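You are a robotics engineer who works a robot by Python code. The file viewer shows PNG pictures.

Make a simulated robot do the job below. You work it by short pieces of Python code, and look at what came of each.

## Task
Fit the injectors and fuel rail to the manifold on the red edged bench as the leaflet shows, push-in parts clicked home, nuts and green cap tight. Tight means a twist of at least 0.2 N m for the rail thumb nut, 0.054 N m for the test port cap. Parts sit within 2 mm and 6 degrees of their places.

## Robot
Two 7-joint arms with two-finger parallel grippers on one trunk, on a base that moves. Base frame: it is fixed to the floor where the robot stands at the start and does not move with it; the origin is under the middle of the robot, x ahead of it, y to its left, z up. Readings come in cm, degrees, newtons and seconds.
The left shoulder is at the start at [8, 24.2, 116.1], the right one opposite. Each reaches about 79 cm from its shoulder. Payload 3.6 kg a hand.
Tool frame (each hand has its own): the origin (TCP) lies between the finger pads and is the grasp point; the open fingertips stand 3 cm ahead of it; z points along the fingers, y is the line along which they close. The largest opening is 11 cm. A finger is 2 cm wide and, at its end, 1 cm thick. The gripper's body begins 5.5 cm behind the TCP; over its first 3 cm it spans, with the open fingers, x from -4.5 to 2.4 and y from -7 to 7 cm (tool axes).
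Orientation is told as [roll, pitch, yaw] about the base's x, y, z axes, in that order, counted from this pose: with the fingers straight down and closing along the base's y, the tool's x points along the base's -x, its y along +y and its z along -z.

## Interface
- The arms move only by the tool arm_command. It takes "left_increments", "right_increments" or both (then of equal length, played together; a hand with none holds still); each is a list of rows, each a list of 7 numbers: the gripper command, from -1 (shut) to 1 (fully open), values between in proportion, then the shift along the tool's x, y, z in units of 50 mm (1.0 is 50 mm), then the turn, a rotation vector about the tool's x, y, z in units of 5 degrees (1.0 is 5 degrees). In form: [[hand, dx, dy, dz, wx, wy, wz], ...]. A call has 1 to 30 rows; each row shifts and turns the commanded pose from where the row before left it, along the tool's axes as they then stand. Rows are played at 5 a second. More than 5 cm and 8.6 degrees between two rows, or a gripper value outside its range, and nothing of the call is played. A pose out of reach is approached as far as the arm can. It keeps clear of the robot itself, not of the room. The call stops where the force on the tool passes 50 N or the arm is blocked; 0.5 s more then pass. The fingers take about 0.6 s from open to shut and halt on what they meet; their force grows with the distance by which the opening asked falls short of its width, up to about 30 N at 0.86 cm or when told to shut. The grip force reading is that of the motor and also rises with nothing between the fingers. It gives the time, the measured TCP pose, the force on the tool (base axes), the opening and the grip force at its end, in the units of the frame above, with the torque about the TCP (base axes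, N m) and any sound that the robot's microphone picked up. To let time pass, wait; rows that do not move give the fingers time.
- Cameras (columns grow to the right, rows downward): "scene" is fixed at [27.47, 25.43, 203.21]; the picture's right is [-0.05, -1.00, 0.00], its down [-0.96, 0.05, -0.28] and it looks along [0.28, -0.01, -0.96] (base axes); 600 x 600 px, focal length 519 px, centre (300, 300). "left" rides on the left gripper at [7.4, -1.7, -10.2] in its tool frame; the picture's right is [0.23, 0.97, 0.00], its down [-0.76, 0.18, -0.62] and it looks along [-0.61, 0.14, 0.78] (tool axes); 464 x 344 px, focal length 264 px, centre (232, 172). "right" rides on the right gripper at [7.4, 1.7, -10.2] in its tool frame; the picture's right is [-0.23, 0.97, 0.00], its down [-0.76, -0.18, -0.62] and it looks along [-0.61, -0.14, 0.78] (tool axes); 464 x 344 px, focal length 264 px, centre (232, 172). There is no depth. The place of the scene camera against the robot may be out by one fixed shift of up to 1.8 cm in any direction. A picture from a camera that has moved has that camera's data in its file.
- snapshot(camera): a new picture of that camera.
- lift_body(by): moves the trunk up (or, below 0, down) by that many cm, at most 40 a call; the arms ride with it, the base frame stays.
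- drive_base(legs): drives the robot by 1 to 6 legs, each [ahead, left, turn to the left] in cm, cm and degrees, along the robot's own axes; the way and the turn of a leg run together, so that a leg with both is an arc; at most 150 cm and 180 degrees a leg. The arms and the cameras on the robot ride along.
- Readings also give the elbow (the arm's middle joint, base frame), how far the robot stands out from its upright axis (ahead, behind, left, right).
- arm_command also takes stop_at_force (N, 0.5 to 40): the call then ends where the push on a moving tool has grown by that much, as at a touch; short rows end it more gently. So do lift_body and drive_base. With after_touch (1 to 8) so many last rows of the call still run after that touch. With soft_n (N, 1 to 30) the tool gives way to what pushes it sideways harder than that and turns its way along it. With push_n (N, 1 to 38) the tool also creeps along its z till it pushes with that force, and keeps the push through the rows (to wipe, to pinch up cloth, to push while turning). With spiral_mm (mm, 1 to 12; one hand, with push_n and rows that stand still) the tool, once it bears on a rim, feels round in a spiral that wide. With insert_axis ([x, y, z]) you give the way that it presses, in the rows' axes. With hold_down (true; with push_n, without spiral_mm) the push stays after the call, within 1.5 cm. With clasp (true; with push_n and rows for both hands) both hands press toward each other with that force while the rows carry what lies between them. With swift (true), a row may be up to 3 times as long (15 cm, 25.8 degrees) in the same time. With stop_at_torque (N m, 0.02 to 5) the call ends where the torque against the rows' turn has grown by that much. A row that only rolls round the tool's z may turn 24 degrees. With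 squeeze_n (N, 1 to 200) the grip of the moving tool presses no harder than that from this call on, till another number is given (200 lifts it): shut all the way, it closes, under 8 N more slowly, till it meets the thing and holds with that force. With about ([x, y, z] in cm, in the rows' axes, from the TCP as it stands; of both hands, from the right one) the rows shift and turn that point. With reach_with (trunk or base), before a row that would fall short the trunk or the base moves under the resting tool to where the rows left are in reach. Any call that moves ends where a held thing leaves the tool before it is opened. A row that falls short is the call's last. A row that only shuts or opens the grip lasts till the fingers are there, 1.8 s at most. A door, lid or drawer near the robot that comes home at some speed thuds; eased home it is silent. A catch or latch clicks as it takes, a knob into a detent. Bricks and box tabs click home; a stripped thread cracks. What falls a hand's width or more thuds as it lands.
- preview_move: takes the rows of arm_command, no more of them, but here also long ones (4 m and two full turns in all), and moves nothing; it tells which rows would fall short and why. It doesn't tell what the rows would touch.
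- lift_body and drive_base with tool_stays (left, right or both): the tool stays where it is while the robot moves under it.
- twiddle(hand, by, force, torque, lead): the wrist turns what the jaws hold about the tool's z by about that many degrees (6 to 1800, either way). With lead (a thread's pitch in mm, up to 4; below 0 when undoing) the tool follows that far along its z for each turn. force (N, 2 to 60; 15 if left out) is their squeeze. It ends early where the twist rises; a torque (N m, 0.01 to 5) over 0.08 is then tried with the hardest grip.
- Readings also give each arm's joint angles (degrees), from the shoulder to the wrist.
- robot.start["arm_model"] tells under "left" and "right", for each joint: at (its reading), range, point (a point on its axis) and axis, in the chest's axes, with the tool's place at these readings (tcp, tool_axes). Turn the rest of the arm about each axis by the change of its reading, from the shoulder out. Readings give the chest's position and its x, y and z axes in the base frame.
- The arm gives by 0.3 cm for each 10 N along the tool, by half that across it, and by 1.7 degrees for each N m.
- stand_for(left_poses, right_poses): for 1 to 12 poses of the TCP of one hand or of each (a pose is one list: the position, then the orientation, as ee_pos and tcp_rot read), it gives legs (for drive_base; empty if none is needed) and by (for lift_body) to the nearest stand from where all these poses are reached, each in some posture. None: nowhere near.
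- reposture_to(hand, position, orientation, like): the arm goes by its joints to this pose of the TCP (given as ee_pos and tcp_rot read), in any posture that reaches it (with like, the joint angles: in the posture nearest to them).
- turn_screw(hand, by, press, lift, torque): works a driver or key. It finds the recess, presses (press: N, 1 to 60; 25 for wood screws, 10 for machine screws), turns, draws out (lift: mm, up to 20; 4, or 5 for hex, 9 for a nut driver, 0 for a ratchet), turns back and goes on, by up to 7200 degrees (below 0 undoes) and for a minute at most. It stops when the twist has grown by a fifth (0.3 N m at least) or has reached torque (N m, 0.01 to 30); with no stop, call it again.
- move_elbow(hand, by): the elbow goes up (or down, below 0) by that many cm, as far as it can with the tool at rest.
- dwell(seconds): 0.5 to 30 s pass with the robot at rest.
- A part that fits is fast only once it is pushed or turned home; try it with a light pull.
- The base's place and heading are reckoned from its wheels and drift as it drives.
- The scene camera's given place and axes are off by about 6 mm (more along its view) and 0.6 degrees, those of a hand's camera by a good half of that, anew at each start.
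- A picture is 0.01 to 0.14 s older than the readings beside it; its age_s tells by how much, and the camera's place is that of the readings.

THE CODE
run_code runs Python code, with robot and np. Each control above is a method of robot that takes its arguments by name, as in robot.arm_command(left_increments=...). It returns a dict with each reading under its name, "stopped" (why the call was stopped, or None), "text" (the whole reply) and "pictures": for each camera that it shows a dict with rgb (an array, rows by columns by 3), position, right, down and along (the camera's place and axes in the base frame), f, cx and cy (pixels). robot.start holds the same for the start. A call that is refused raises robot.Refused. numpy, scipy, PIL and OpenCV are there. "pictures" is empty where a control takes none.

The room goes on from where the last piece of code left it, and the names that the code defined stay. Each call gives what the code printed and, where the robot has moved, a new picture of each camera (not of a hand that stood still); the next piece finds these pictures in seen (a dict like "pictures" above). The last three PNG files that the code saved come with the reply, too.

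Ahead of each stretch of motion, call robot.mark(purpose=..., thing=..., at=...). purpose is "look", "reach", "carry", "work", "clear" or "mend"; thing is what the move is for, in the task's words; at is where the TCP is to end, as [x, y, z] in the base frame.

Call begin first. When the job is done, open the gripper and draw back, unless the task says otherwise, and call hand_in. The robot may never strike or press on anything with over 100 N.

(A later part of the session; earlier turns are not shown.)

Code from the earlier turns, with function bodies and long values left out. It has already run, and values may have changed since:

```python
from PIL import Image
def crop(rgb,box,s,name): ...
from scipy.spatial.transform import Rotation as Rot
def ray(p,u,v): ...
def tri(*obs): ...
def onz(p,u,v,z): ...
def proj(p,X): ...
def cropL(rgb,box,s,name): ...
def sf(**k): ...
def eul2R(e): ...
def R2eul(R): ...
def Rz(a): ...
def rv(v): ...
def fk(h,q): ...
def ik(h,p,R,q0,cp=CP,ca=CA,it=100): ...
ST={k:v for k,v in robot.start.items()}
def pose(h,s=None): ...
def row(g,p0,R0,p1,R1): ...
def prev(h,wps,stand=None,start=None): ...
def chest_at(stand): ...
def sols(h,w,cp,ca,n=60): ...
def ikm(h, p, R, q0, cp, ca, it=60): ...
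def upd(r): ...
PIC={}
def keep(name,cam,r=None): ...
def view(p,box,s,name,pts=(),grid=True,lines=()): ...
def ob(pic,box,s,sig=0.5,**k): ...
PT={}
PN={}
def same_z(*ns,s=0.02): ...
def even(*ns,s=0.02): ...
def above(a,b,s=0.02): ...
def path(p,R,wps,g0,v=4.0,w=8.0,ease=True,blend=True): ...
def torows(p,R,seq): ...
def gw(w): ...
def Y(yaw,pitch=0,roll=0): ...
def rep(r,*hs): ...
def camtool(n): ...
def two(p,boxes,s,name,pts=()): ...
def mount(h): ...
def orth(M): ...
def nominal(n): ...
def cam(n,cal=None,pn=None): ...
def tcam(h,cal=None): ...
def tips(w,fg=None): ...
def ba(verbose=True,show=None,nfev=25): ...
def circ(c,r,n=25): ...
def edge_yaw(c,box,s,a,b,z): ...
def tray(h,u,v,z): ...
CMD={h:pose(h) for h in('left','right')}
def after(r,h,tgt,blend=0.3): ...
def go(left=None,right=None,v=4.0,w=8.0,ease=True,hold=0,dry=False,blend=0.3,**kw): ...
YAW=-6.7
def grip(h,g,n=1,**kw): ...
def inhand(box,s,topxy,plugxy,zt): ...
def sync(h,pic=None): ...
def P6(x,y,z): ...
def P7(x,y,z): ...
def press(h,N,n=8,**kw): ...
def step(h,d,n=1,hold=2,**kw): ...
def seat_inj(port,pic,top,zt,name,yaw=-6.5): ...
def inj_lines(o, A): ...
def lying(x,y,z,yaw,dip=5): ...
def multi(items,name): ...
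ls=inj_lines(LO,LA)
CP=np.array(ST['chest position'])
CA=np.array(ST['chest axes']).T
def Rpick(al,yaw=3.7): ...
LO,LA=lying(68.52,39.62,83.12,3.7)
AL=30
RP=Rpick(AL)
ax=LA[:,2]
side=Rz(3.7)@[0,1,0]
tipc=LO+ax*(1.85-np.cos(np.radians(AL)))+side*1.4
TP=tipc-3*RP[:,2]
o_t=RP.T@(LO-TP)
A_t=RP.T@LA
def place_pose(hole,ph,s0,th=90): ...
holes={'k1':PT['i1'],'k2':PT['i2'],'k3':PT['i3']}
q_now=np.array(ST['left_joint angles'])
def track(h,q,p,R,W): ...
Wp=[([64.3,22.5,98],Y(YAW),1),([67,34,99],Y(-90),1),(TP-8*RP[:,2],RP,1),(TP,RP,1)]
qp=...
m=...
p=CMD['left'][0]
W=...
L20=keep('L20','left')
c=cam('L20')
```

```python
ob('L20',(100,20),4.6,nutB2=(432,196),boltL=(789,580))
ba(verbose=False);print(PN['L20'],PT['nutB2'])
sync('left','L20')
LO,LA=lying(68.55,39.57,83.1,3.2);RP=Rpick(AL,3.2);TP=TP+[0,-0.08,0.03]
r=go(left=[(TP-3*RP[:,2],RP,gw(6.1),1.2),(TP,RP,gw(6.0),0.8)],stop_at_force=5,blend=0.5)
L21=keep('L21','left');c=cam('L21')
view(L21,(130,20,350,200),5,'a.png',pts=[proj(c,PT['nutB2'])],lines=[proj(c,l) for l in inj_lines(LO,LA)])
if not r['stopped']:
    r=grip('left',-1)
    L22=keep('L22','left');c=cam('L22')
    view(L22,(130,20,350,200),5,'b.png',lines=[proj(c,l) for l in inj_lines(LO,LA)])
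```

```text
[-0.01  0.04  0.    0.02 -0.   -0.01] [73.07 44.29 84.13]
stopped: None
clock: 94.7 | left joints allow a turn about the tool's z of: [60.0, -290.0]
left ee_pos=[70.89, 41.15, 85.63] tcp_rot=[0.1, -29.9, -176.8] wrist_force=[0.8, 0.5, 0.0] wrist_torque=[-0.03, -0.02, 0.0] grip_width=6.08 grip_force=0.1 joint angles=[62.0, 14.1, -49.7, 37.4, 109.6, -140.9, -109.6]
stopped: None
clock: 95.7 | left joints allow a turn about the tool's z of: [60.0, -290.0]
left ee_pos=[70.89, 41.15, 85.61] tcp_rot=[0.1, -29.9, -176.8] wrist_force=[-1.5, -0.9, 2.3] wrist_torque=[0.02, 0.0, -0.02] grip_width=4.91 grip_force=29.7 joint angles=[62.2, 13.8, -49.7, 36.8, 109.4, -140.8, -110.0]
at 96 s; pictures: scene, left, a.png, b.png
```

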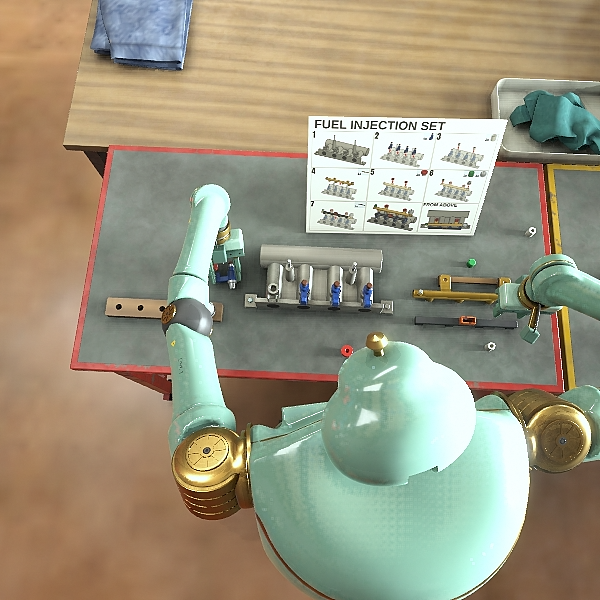

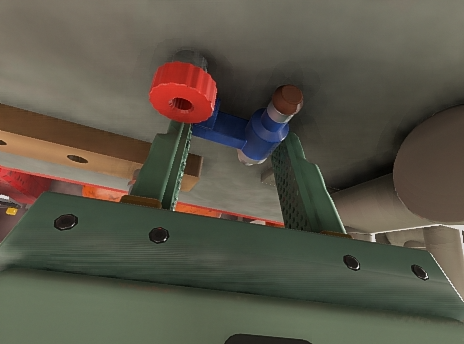

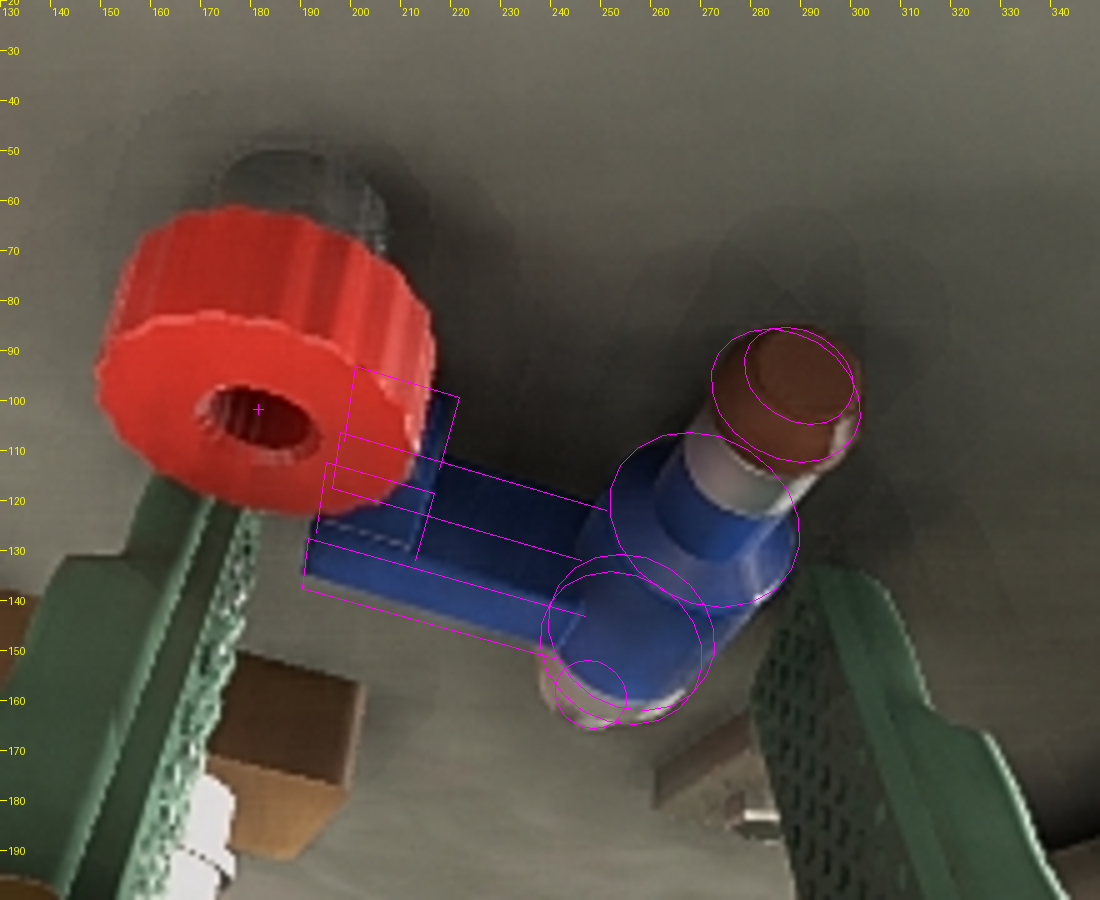

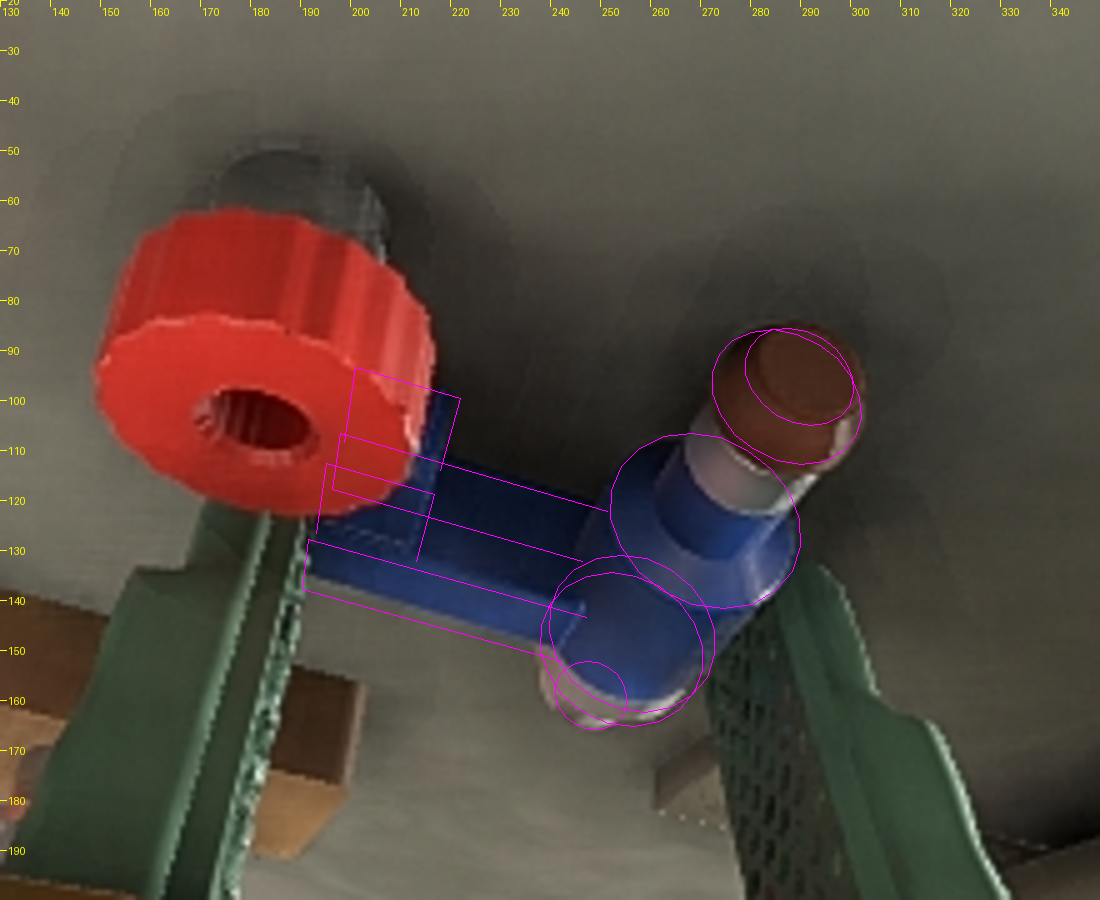

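```python
p,R=pose('left');p=sync('left','L22');o_t=R.T@(LO-p);A_t=R.T@LA;print(o_t,A_t[:,2])
def upright(hole,ph,s0,frac=1.0):
    axw=R@A_t[:,2];k=np.cross(axw,[0,0,1]);ang=np.arctan2(np.linalg.norm(k),axw[2]);k/=np.linalg.norm(k)
    R1=Rz(ph)@rv(k*ang*frac)@R
    return np.array([hole[0],hole[1],83.8+s0])-R1@o_t,R1
def boxes(h,w):
    s=1 if h=='left' else -1
    return {'fing+':([-1.05,w/2,-5.5],[1.05,w/2+1.6,1]),'fing-':([-1.05,-w/2-1.6,-5.5],[1.05,-w/2,1]),'tip+':([-1,w/2,1],[1,w/2+1,3]),'tip-':([-1,-w/2-1,1],[1,-w/2,3]),
      'body':([-4.5,-7,-8.5],[2.4,7,-5.5]),'rear':([-5,-7,-14],[5,7,-8.5]),'wrist':([-5.5,-5.5,-24],[5.5,5.5,-14]),'cam':([6,-1.7*s-2.5,-14],[11,-1.7*s+2.5,-8.5])}
def cyl(c,r,z0,z1):
    return np.concatenate([circ([c[0],c[1],z],r,13) for z in np.linspace(z0,z1,max(2,int((z1-z0)/0.7)+1))]+[[[c[0],c[1],z1]]])
def clear(h,seq,w,obst,lim=3):
    res={}
    for p1,R1,g in seq:
        for on,X in obst.items():
            Xt=(X-p1)@R1
            for bn,(lo,hi) in boxes(h,w if w is not None else (g+1)*5.5).items():
                d=np.linalg.norm(np.maximum(0,np.maximum(np.array(lo)-Xt,Xt-np.array(hi))),axis=1).min()
                res[on,bn]=min(res.get((on,bn),99),d)
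    print({k:round(float(v),1) for k,v in res.items() if v<lim})
gx,gy=np.meshgrid(np.arange(46,90,1.),np.arange(30,77,1.))
OB={'reg':np.r_[cyl(PT['reg'],1.9,83.8,86.6),[PT['reg']]],'nutB':cyl(PT['nutB2'],1.32,83,84.2),'bench':np.c_[gx.ravel(),gy.ravel(),82.1+0*gx.ravel()],
    'holder':np.array([np.r_[PT['k4'][:2],83.8]+Rz(YAW)@[a,b,0] for a in(-2.2,-1,0,1,2.2) for b in np.arange(-9,18.5,.8)])}
K1=PT['k4']+(PT['i1']-PT['i4']);print(K1)
ph=52
pm,Rm=upright([67,53],ph*0.4,7.5,0.5);ph_,Rh=upright(K1,ph,3.6,0.97);p2,R2_=upright(K1,ph,2.4)
W=[(p+[-.6,0,3.5],R,-1,1.2),(pm,Rm,-1),(ph_,Rh,-1),(p2,R2_,-1,0.8)]
clear('left',path(p,R,W,-1,2,5),4.9,OB);clear('left',[(*upright(K1,ph,0.2),0)],4.9,OB)
go(left=W,v=2.5,w=6,dry=True)
```

```text
[-0.84  1.47  3.34] [ 0.87  0.   -0.5 ]
[64.12 66.7  83.7 ]
{('nutB', 'fing-'): 0.9, ('nutB', 'tip-'): 1.0, ('bench', 'fing+'): 2.7, ('bench', 'fing-'): 2.7, ('bench', 'tip+'): 1.0, ('bench', 'tip-'): 1.0, ('holder', 'tip+'): 2.5, ('holder', 'tip-'): 2.8}
{('bench', 'fing+'): 2.9, ('bench', 'fing-'): 2.9, ('bench', 'tip+'): 2.0, ('bench', 'tip-'): 1.9, ('holder', 'fing+'): 1.2, ('holder', 'fing-'): 2.6, ('holder', 'tip+'): 0.4, ('holder', 'tip-'): 1.5, ('holder', 'body'): 1.4, ('holder', 'rear'): 2.5}
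23 every row is in reach
at 96 s; pictures: scene
```

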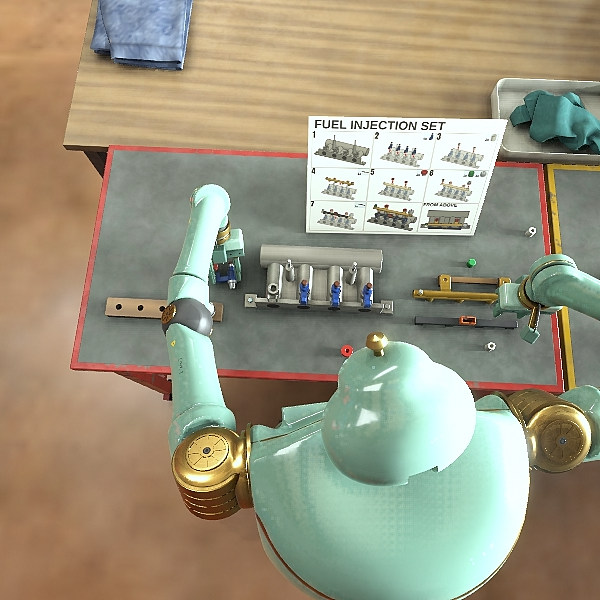

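```python
robot.mark(purpose='mend',thing='fallen injector: stand it in the holder',at=upright(K1,ph,0.25)[0].round(2).tolist())
r=go(left=W,v=2.5,w=6,blend=1)
L23=keep('L23','left');c=cam('L23');pc,Rc=pose('left');pc=nominal('L23')[2]
view(L23,(130,20,400,220),4.8,'a.png',pts=[proj(c,np.r_[PT[n][:2],83.78]) for n in('i1','i2','i3')],lines=[proj(tcam('left'),l) for l in inj_lines(o_t,A_t)])
print('nozzle',pc+Rc@(o_t-1.5*A_t[:,2]),'axis',Rc@A_t[:,2])
```

```text
stopped: None
clock: 100.7 | left joints allow a turn about the tool's z of: [140.0, -210.0]
left ee_pos=[61.52, 65.4, 88.54] tcp_rot=[-0.3, 60.1, -124.9] wrist_force=[0.0, 1.0, -0.6] wrist_torque=[-0.03, -0.01, -0.03] grip_width=4.89 grip_force=29.7 joint angles=[6.2, 57.7, -30.9, 110.0, 16.3, -96.5, -51.6]
nozzle [64.1  66.67 84.73] axis [ 0. -0.  1.]
at 101 s; pictures: scene, left, a.png
```

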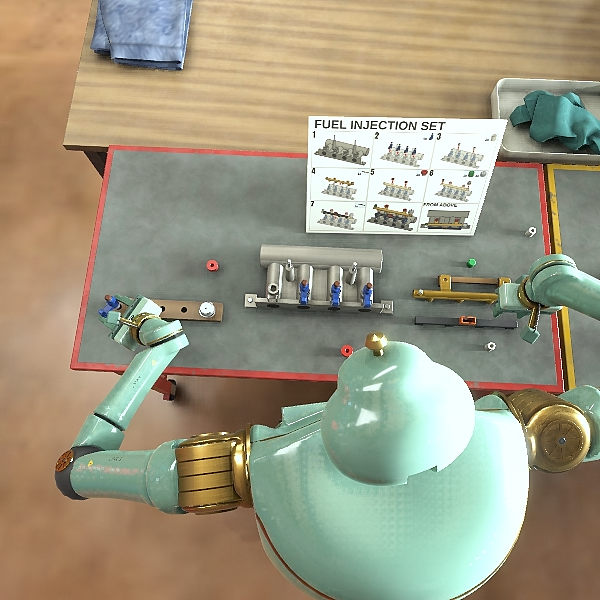

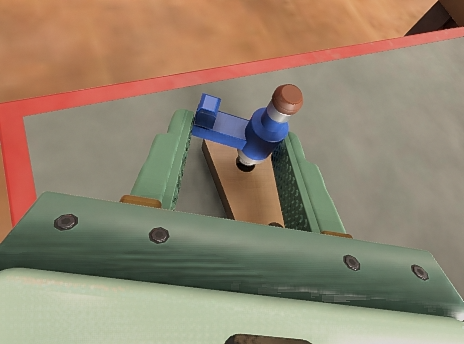

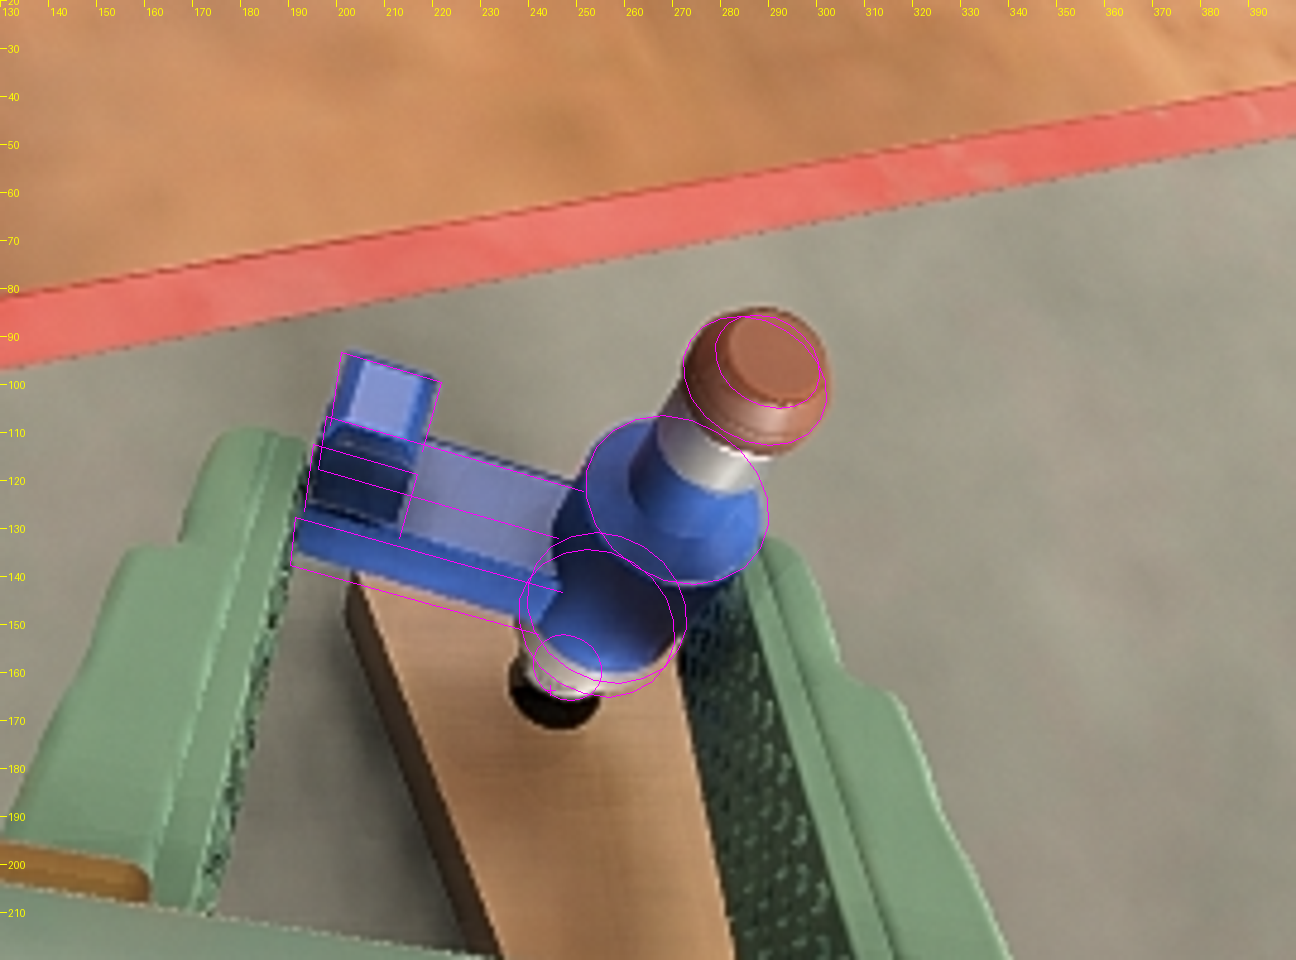

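```python
c=cam('L23');hk=onz(c,130+555/4.8,20+688/4.8,83.78);print(hk)
sync('left','L23');p3_,R3_=upright(hk,ph,0.1);pa,_=upright(hk,ph,1.7)
r=go(left=[(pa,R3_,-1,0.35),(p3_,R3_,-1,0.3)],ease=False,stop_at_force=4,blend=1)
pc,Rc=pose('left');print('collar',pc+Rc@o_t)
L24=keep('L24','left');c=cam('L24')
view(L24,(130,20,400,220),4.8,'a.png',pts=[proj(c,np.r_[PT[n][:2],83.78]) for n in('i1','i2','i3')],lines=[proj(tcam('left'),l) for l in inj_lines(o_t,A_t)])
```

```text
[64.2  66.72 83.78]
stopped: stopped in row 6 (left hand): the force on the tool changed by as much as was asked; the commanded pose now lies on the row's line, as far along as the tool got
clock: 102.4 | left joints allow a turn about the tool's z of: [140.0, -210.0] | stopped in row 6 (left hand): the force on the tool changed by as much as was asked; the commanded pose now lies on the row's line, as far along as the tool got
left ee_pos=[61.36, 65.63, 87.42] tcp_rot=[0.8, 60.4, -124.6] wrist_force=[0.5, -2.7, 0.3] wrist_torque=[-0.01, -0.06, -0.03] grip_width=4.89 grip_force=30.2 joint angles=[5.9, 57.4, -32.0, 108.4, 13.9, -93.9, -50.9]
collar [64.01 66.8  85.05]
at 102 s; pictures: scene, left, a.png
```

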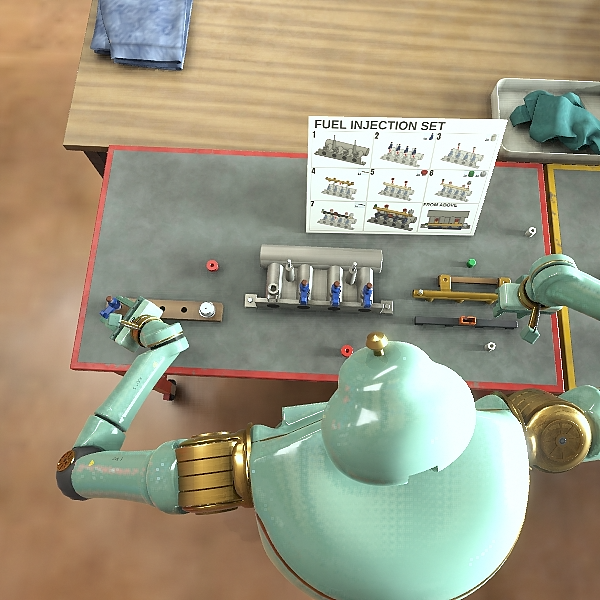

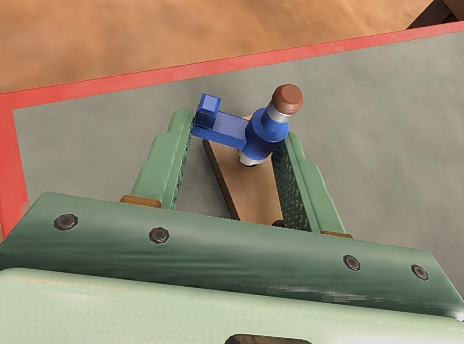

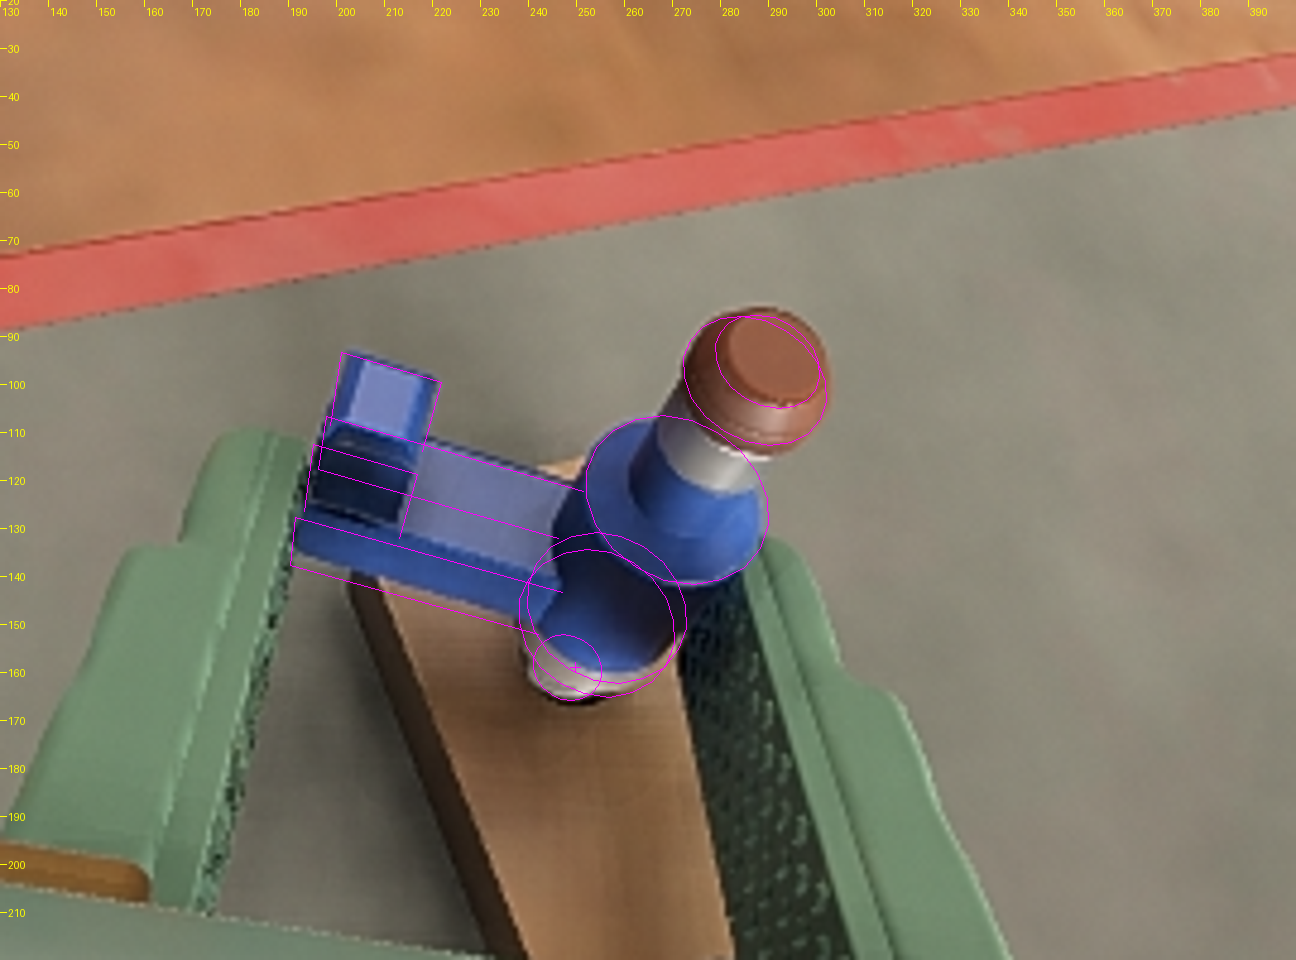

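```python
sync('left');hk2=hk+[-0.02,-0.05,0]
p3_,R3_=upright(hk2,ph,0.1);pa,_=upright(hk2,ph,1.22)
r=go(left=[(pa,R3_,-1,0.15),(p3_,R3_,-1,0.25)],ease=False,stop_at_force=6,blend=1)
pc,Rc=pose('left');print('collar',pc+Rc@o_t)
L25=keep('L25','left');c=cam('L25')
view(L25,(130,20,400,220),4.8,'a.png',pts=[proj(c,np.r_[PT[n][:2],83.78]) for n in('i1','i2','i3')],lines=[proj(tcam('left'),l) for l in inj_lines(o_t,A_t)])
```

```text
stopped: None
clock: 104.9 | left joints allow a turn about the tool's z of: [140.0, -210.0]
left ee_pos=[61.61, 65.42, 86.46] tcp_rot=[-0.2, 60.0, -124.9] wrist_force=[-3.8, 0.4, 0.8] wrist_torque=[0.04, 0.1, 0.09] grip_width=4.89 grip_force=29.6 joint angles=[7.0, 55.5, -33.0, 106.0, 13.0, -93.7, -51.4]
collar [64.22 66.62 84.06]
at 105 s; pictures: scene, left, a.png
```

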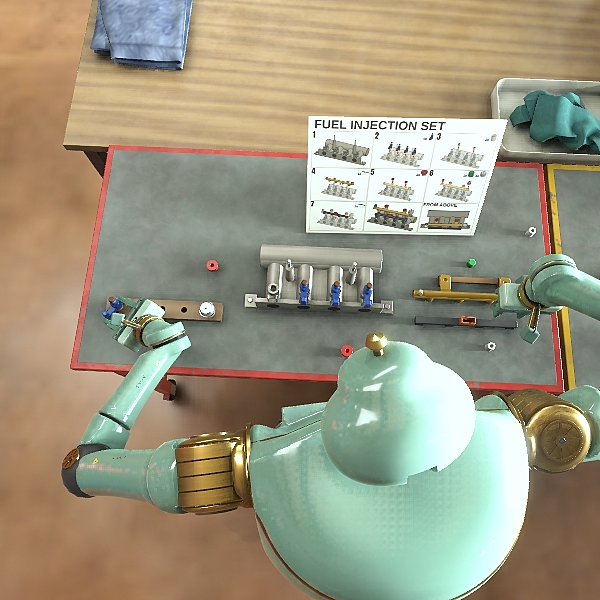

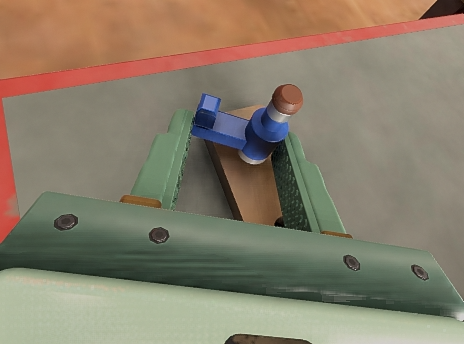

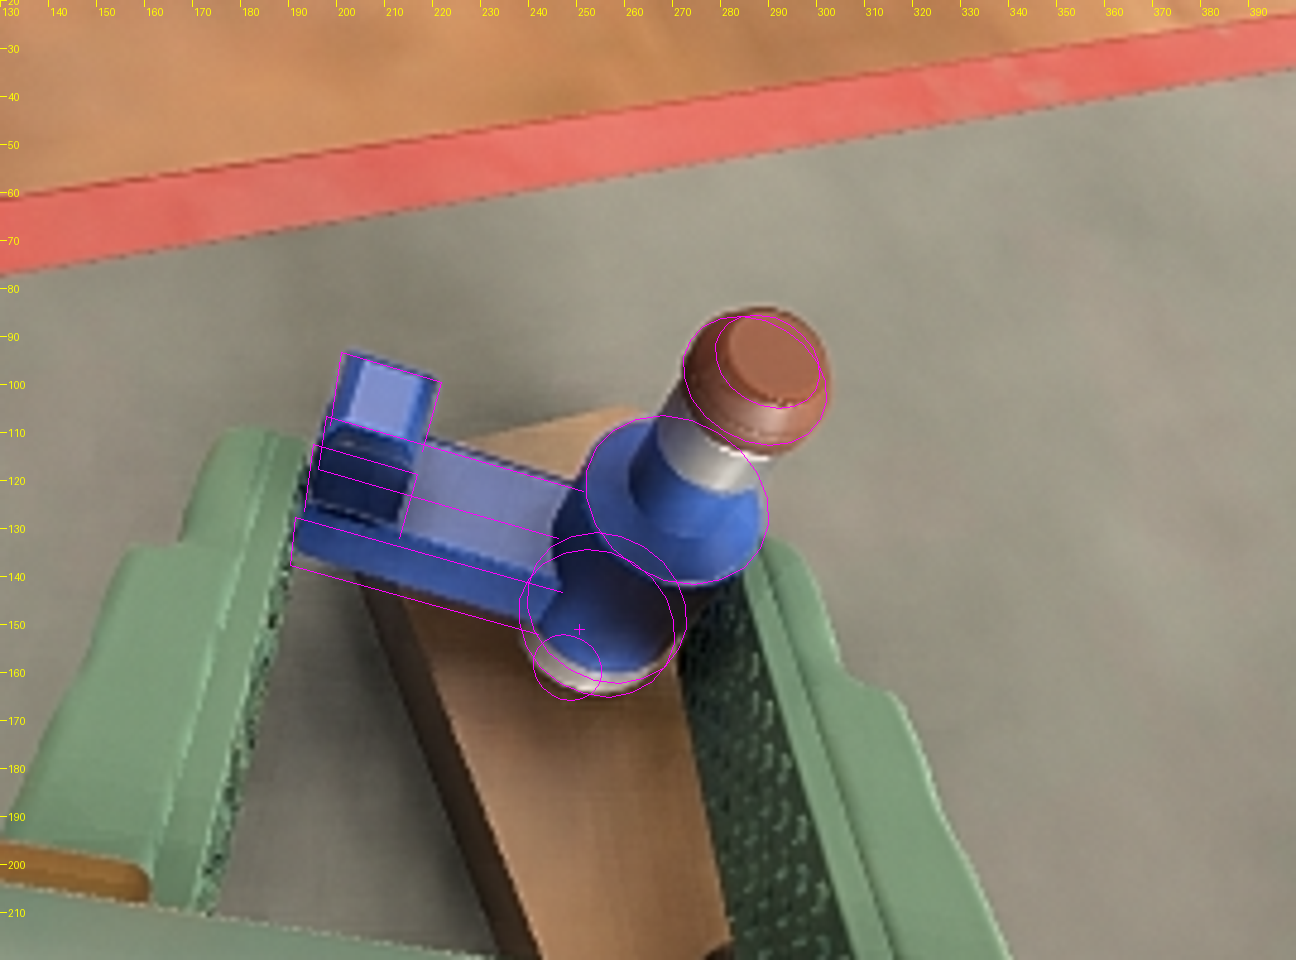

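```python
r=grip('left',gw(6.3))
sync('left');pc,Rc=CMD['left'];armd=Rc@A_t[:,0];az=np.degrees(np.arctan2(armd[1],armd[0]));yw=az-180;print(az,yw)
i1=PT['i1'].copy()
robot.mark(purpose='mend',thing='fallen injector: take it from above',at=[*i1[:2].round(2).tolist(),88])
Rv=Y(yw);mid=lambda a:Rc@rv(a*Rot.from_matrix(Rc.T@Rv).as_rotvec())
W=[(pc-1.5*Rc[:,2]+[0,0,2.5],Rc,gw(6.3),1.5),(pc-2*Rc[:,2]+[0,0,5.5],mid(.15),gw(6.3),2),([63,66.2,94.5],mid(.7),gw(4.8)),(np.r_[i1[:2],93],Rv,gw(3.8))]
O2=dict(OB);O2['inj']=np.concatenate(inj_lines(np.r_[i1[:2],83.8],Rz(az)))
clear('left',path(pc,Rc,W,gw(6.3),2,5),None,O2,2)
go(left=W,dry=True)
r=go(left=W,blend=1)
L26=keep('L26','left');c=cam('L26')
view(L26,(130,20,350,180),6,'a.png',lines=[proj(c,l) for l in inj_lines(np.r_[i1[:2],83.8],Rz(az))])
```

```text
stopped: None
clock: 105.5 | left joints allow a turn about the tool's z of: [140.0, -210.0]
left ee_pos=[61.57, 65.39, 86.41] tcp_rot=[-0.4, 60.0, -124.9] wrist_force=[-0.2, 0.7, -0.2] wrist_torque=[-0.04, -0.02, 0.02] grip_width=6.28 grip_force=0.1 joint angles=[7.1, 55.4, -33.0, 105.9, 13.0, -93.8, -51.4]
140.53297881275512 -39.46702118724488
{('holder', 'fing+'): 1.9, ('holder', 'tip+'): 0.9, ('inj', 'fing+'): 1.4, ('inj', 'fing-'): 1.5, ('inj', 'tip+'): 0.8, ('inj', 'tip-'): 0.5}
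16 every row is in reach
stopped: None
clock: 109.4 | left joints allow a turn about the tool's z of: [160.0, -260.0]
left ee_pos=[64.31, 66.81, 92.94] tcp_rot=[-0.4, -0.3, -39.6] wrist_force=[1.3, -0.2, 0.9] wrist_torque=[0.0, 0.0, -0.01] grip_width=3.8 grip_force=0.0 joint angles=[40.3, 14.7, 33.4, 81.6, 65.6, -164.0, -7.9]
at 109 s; pictures: scene, left, a.png
```

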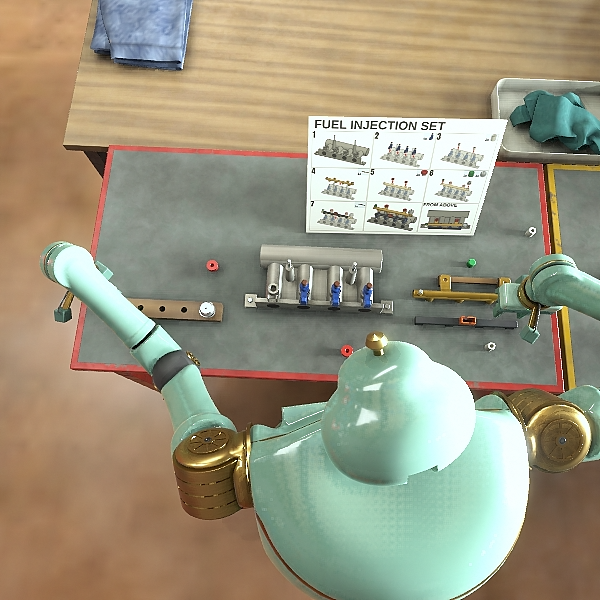

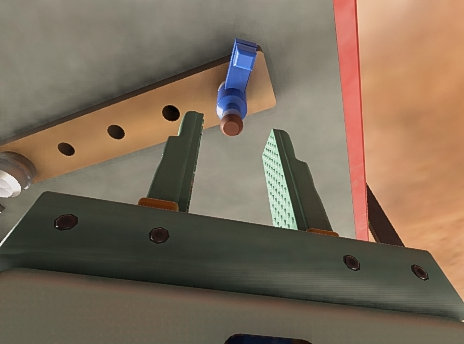

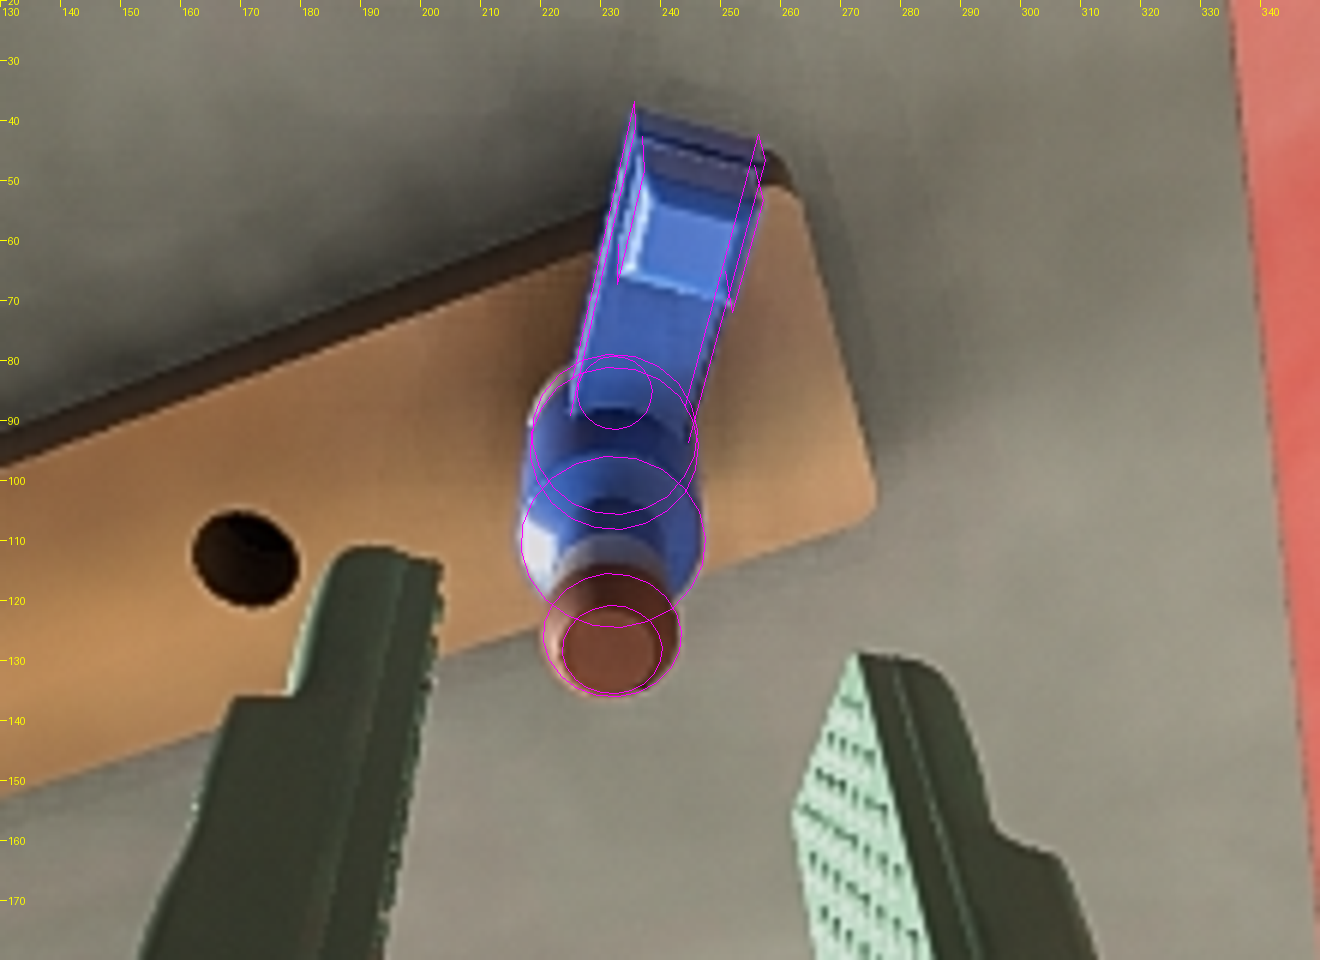

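```python
print(ST['left_elbow'])
r=upd(robot.move_elbow(hand='left',by=13));rep(r,'left');print(ST['left_elbow'])
L27=keep('L27','left');sync('left','L27')
r=go(left=[(np.r_[i1[:2],91.5],Rv,gw(3.7)),(np.r_[i1[:2],88.0],Rv,gw(3.4))],v=1.5,blend=0.5)
r=grip('left',-1);zt=-(PT['i1'][2]-pose('left')[0][2])
P1=PT['p1'].copy()
robot.mark(purpose='carry',thing='last injector',at=[*P1[:2].round(2).tolist(),92.35])
W=[(np.r_[i1[:2],91.5],Rv,-1,1.6),([64.1,63,96],Y(-33),-1,2.5),([64.3,45,96.8],Y(-15),-1),([P1[0],P1[1]+1.5,96.3],Y(YAW),-1),([P1[0],P1[1],95],Y(YAW),-1,1.5)]
r=go(left=W,v=3,blend=1)
L28=keep('L28','left');c=cam('L28')
view(L28,(60,10,360,200),4.4,'a.png',pts=[proj(c,PT[n]) for n in ['p1','h2','h1','boltL']])
view(L28,(180,40,300,220),5,'b.png')
```

```text
[44.38, 49.35, 101.25]
stopped: None
clock: 111.5
left ee_pos=[64.31, 66.78, 93.05] tcp_rot=[0.0, -0.2, -39.6] wrist_force=[-0.1, -0.1, -0.6] wrist_torque=[-0.03, 0.0, 0.01] grip_width=3.8 grip_force=0.0 joint angles=[75.6, -7.0, 85.9, 82.3, -35.3, -107.9, -83.0]
[55.1, 39.59, 113.89]
stopped: None
clock: 113.0 | left joints allow a turn about the tool's z of: [160.0, -270.0]
left ee_pos=[64.1, 66.72, 88.16] tcp_rot=[-0.2, -0.1, -39.5] wrist_force=[-0.1, 0.1, 0.4] wrist_torque=[0.01, 0.0, 0.01] grip_width=3.35 grip_force=0.1 joint angles=[70.9, -6.0, 87.9, 77.6, -34.3, -101.8, -83.5]
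stopped: None
clock: 113.6 | left joints allow a turn about the tool's z of: [160.0, -270.0]
left ee_pos=[64.13, 66.72, 88.2] tcp_rot=[-0.2, 0.0, -39.5] wrist_force=[-0.8, -0.5, 0.0] wrist_torque=[-0.01, 0.01, 0.04] grip_width=1.96 grip_force=30.1 joint angles=[71.0, -6.0, 87.9, 77.5, -34.4, -101.8, -83.4]
stopped: None
clock: 119.3 | left joints allow a turn about the tool's z of: [290.0, -70.0]
left ee_pos=[64.84, 29.69, 95.11] tcp_rot=[-0.1, 0.0, -6.6] wrist_force=[0.2, -0.1, -0.4] wrist_torque=[0.05, -0.02, 0.03] grip_width=1.96 grip_force=29.5 joint angles=[55.0, 27.7, -56.8, 105.3, 109.9, -138.0, 104.3]
at 119 s; pictures: scene, left, a.png, b.png
```

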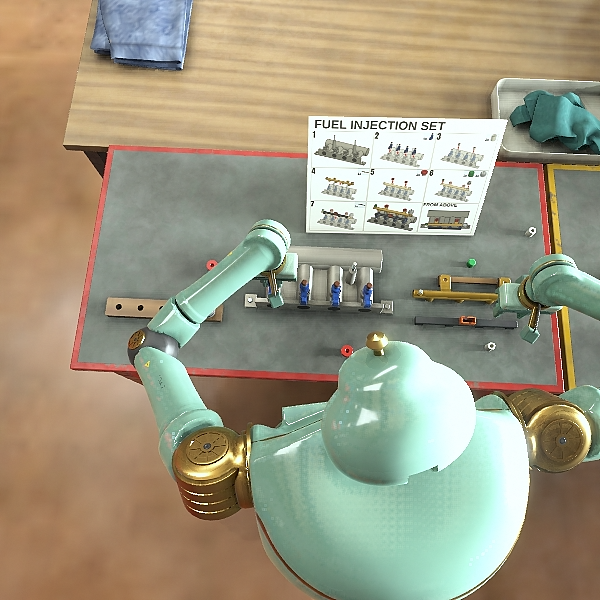

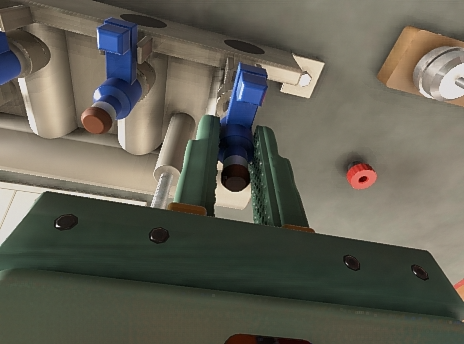

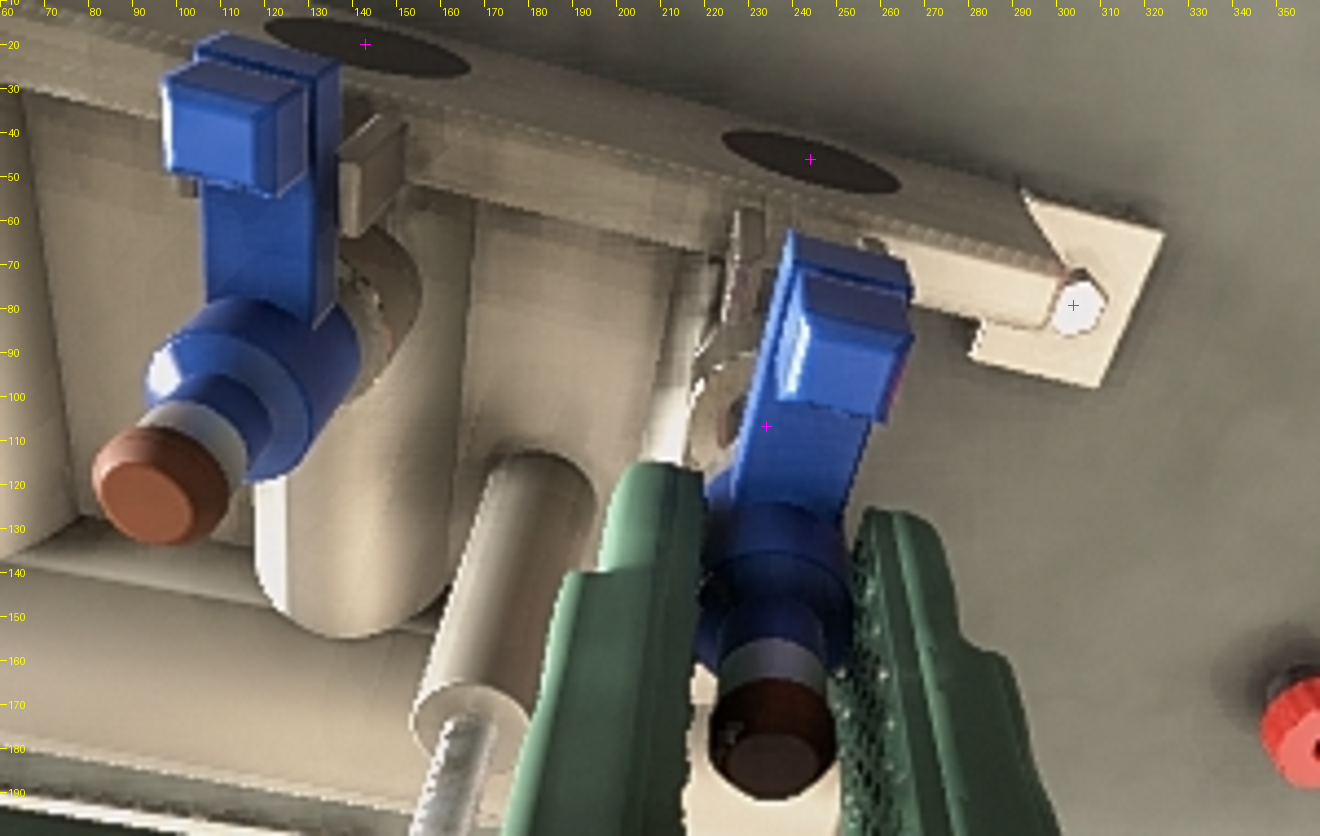

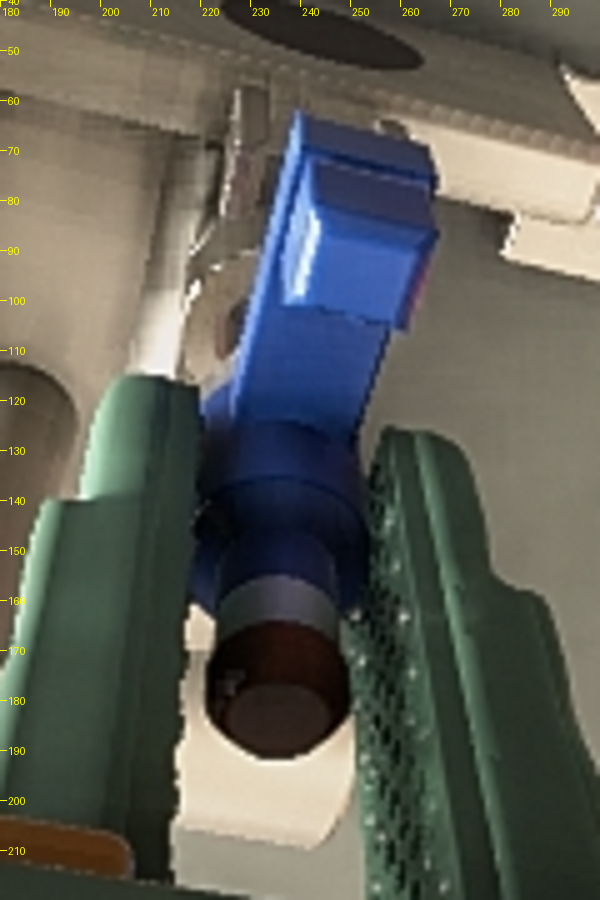

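```python
ob('L28',(60,10),4.4,h2=(367,47),h1=(811,162),boltL=(1078,307),t2=(145,503),u2=(211,138))
ba(verbose=False)
top,pl=inhand((180,40),5,(279,720),(363,280),zt)
def seat_inj(port,pic,top,zt,name,yaw=-6.5):
    sync('left',pic);Rp=Y(yaw);T=PT[port]-Rp@np.array([top[0],0,0]);zs=PT[port][2]+5.52+zt;print('target',T,'seat z',zs)
    r=go(left=[([T[0],T[1],zs+1.85],Rp,-1,0.4),([T[0],T[1],zs+0.2],Rp,-1,0.3)],ease=False,stop_at_force=6)
    z=pose('left')[0][2]
    if z>zs+1.3: print('on the rim?');return False
    robot.mark(purpose='work',thing='press '+name+' home and pull lightly',at=[*T[:2].round(2).tolist(),round(zs,2)])
    r=press('left',21,8)
    if abs(pose('left')[0][2]-zs)>0.25: return False
    r=step('left',[0,0,-1.05],n=3,hold=3);return True
ok=seat_inj('p1','L28',top,zt,'last injector',-6.6);print(ok)
```

```text
top [-0.13  0.03 -1.05] plug [3.24 0.04 1.34] yaw 0.645580294442515
target [64.66 29.67 88.1 ] seat z 92.56853871886427
stopped: None
clock: 121.1 | left joints allow a turn about the tool's z of: [280.0, -70.0]
left ee_pos=[64.78, 29.71, 92.68] tcp_rot=[0.3, -0.2, -6.6] wrist_force=[2.4, 0.4, 0.1] wrist_torque=[0.01, -0.12, 0.01] grip_width=1.96 grip_force=29.9 joint angles=[51.4, 26.8, -56.0, 104.0, 103.9, -135.8, 100.6]
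stopped: None
clock: 122.8 | left joints allow a turn about the tool's z of: [280.0, -70.0] | heard: snap
left ee_pos=[64.79, 29.58, 92.57] tcp_rot=[0.2, -0.3, -6.6] wrist_force=[1.8, 2.0, 20.4] wrist_torque=[-0.09, 0.15, -0.01] grip_width=1.96 grip_force=29.9 joint angles=[51.0, 26.6, -55.7, 103.5, 103.0, -135.2, 99.7]
stopped: None
clock: 124.1 | left joints allow a turn about the tool's z of: [280.0, -70.0]
left ee_pos=[64.79, 29.58, 92.57] tcp_rot=[0.2, -0.3, -6.6] wrist_force=[5.0, -0.7, -1.8] wrist_torque=[-0.13, -0.16, -0.05] grip_width=1.96 grip_force=30.1 joint angles=[51.2, 26.9, -56.1, 104.0, 103.2, -135.0, 100.0]
True
at 124 s; pictures: scene, left
```

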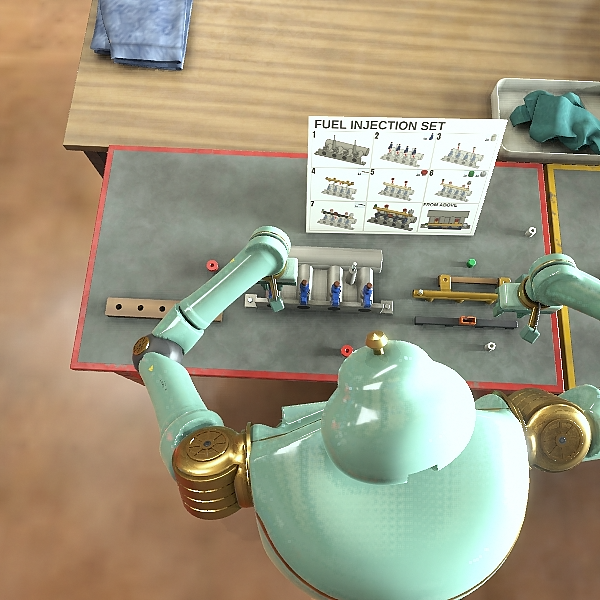

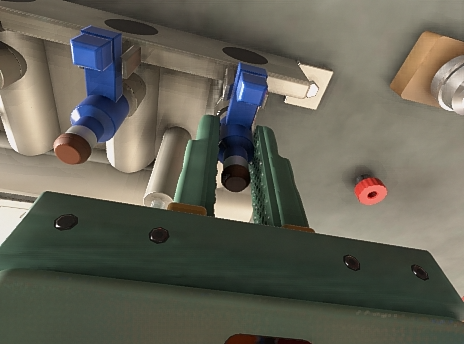

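```python
r=step('left',[0,0,-0.11],hold=2)
if 'pop' not in r['text']:
    robot.mark(purpose='clear',thing='last injector',at=[71,48,97])
    r=grip('left',gw(3.6))
    sync('left');sync('right');p=CMD['left'][0];print(PT['sp1'],PT['sp2'],PT['sh1'],PT['st1'],PT['st2'])
    r=go(left=[(np.r_[p[:2],98],Y(YAW),gw(3.8))],v=2.2,blend=1)
    L29=keep('L29','left')
    robot.mark(purpose='reach',thing='near spacer (left hand waits by its red nut)',at=[49.2,-20.2,85.6])
    WL=[([66,36,99],Y(YAW),gw(4.2)),([71,48,97],Y(YAW),gw(4.4))]
    WR=[([50.5,-20.3,91],Y(YAW),gw(3.6),1.6),([49.2,-20.2,88.6],Y(YAW),gw(3.4),1.2)]
    r=go(left=WL,right=WR,blend=1)
    R4=keep('R4','right');L30=keep('L30','left')
    c=cam('R4');view(R4,(120,30,380,220),5,'a.png',pts=[proj(c,PT[n]) for n in ['sp1','orange']])
    c=cam('L29');view(L29,(0,0,330,220),4,'b.png',pts=[proj(c,PT[n]) for n in ['sh1','st1']]+[proj(c,PT[n]+[0,0,5.52]) for n in('p1','p2','p3')])
```

```text
stopped: None
clock: 124.8 | left joints allow a turn about the tool's z of: [280.0, -70.0]
left ee_pos=[64.79, 29.58, 92.57] tcp_rot=[0.2, -0.2, -6.6] wrist_force=[2.7, -1.1, -6.4] wrist_torque=[-0.12, -0.2, -0.01] grip_width=1.96 grip_force=29.5 joint angles=[51.3, 26.9, -56.2, 103.9, 103.3, -135.0, 100.0]
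stopped: None
clock: 126.4 | left joints allow a turn about the tool's z of: [280.0, -70.0]
left ee_pos=[64.74, 29.55, 92.6] tcp_rot=[0.2, -0.2, -6.6] wrist_force=[0.3, -0.4, 0.0] wrist_torque=[-0.02, 0.04, -0.02] grip_width=3.58 grip_force=0.0 joint angles=[51.4, 26.9, -56.3, 103.8, 103.3, -134.9, 99.9]
[ 48.65 -20.08  84.11] [ 76.81 -35.27  84.11] [68.41 25.55 91.84] [68.41 25.55 95.77] [66.69 11.34 95.77]
stopped: None
clock: 127.9 | left joints allow a turn about the tool's z of: [290.0, -70.0]
left ee_pos=[64.61, 29.55, 98.26] tcp_rot=[-0.2, 0.1, -6.7] wrist_force=[0.2, 0.2, 0.0] wrist_torque=[0.0, 0.01, 0.03] grip_width=3.74 grip_force=0.0 joint angles=[61.2, 29.5, -59.6, 107.8, 117.2, -138.9, 109.1]
stopped: None
clock: 129.7 | left joints allow a turn about the tool's z of: [250.0, -110.0] | right joints allow a turn about the tool's z of: [80.0, -260.0]
left ee_pos=[71.07, 48.26, 97.02] tcp_rot=[0.0, 0.2, -6.8] wrist_force=[-0.4, 0.1, -0.6] wrist_torque=[-0.01, 0.04, 0.02] grip_width=4.36 grip_force=0.0 joint angles=[53.4, 40.3, -38.6, 89.4, 109.1, -137.3, 71.4]
right ee_pos=[49.15, -20.14, 88.61] tcp_rot=[0.0, 0.0, -6.6] wrist_force=[0.1, -0.9, 0.4] wrist_torque=[0.03, 0.0, 0.02] grip_width=3.45 grip_force=0.2 joint angles=[99.9, 86.7, -134.7, 135.4, 79.2, -73.8, 86.8]
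at 130 s; pictures: scene, right, left, a.png, b.png
```

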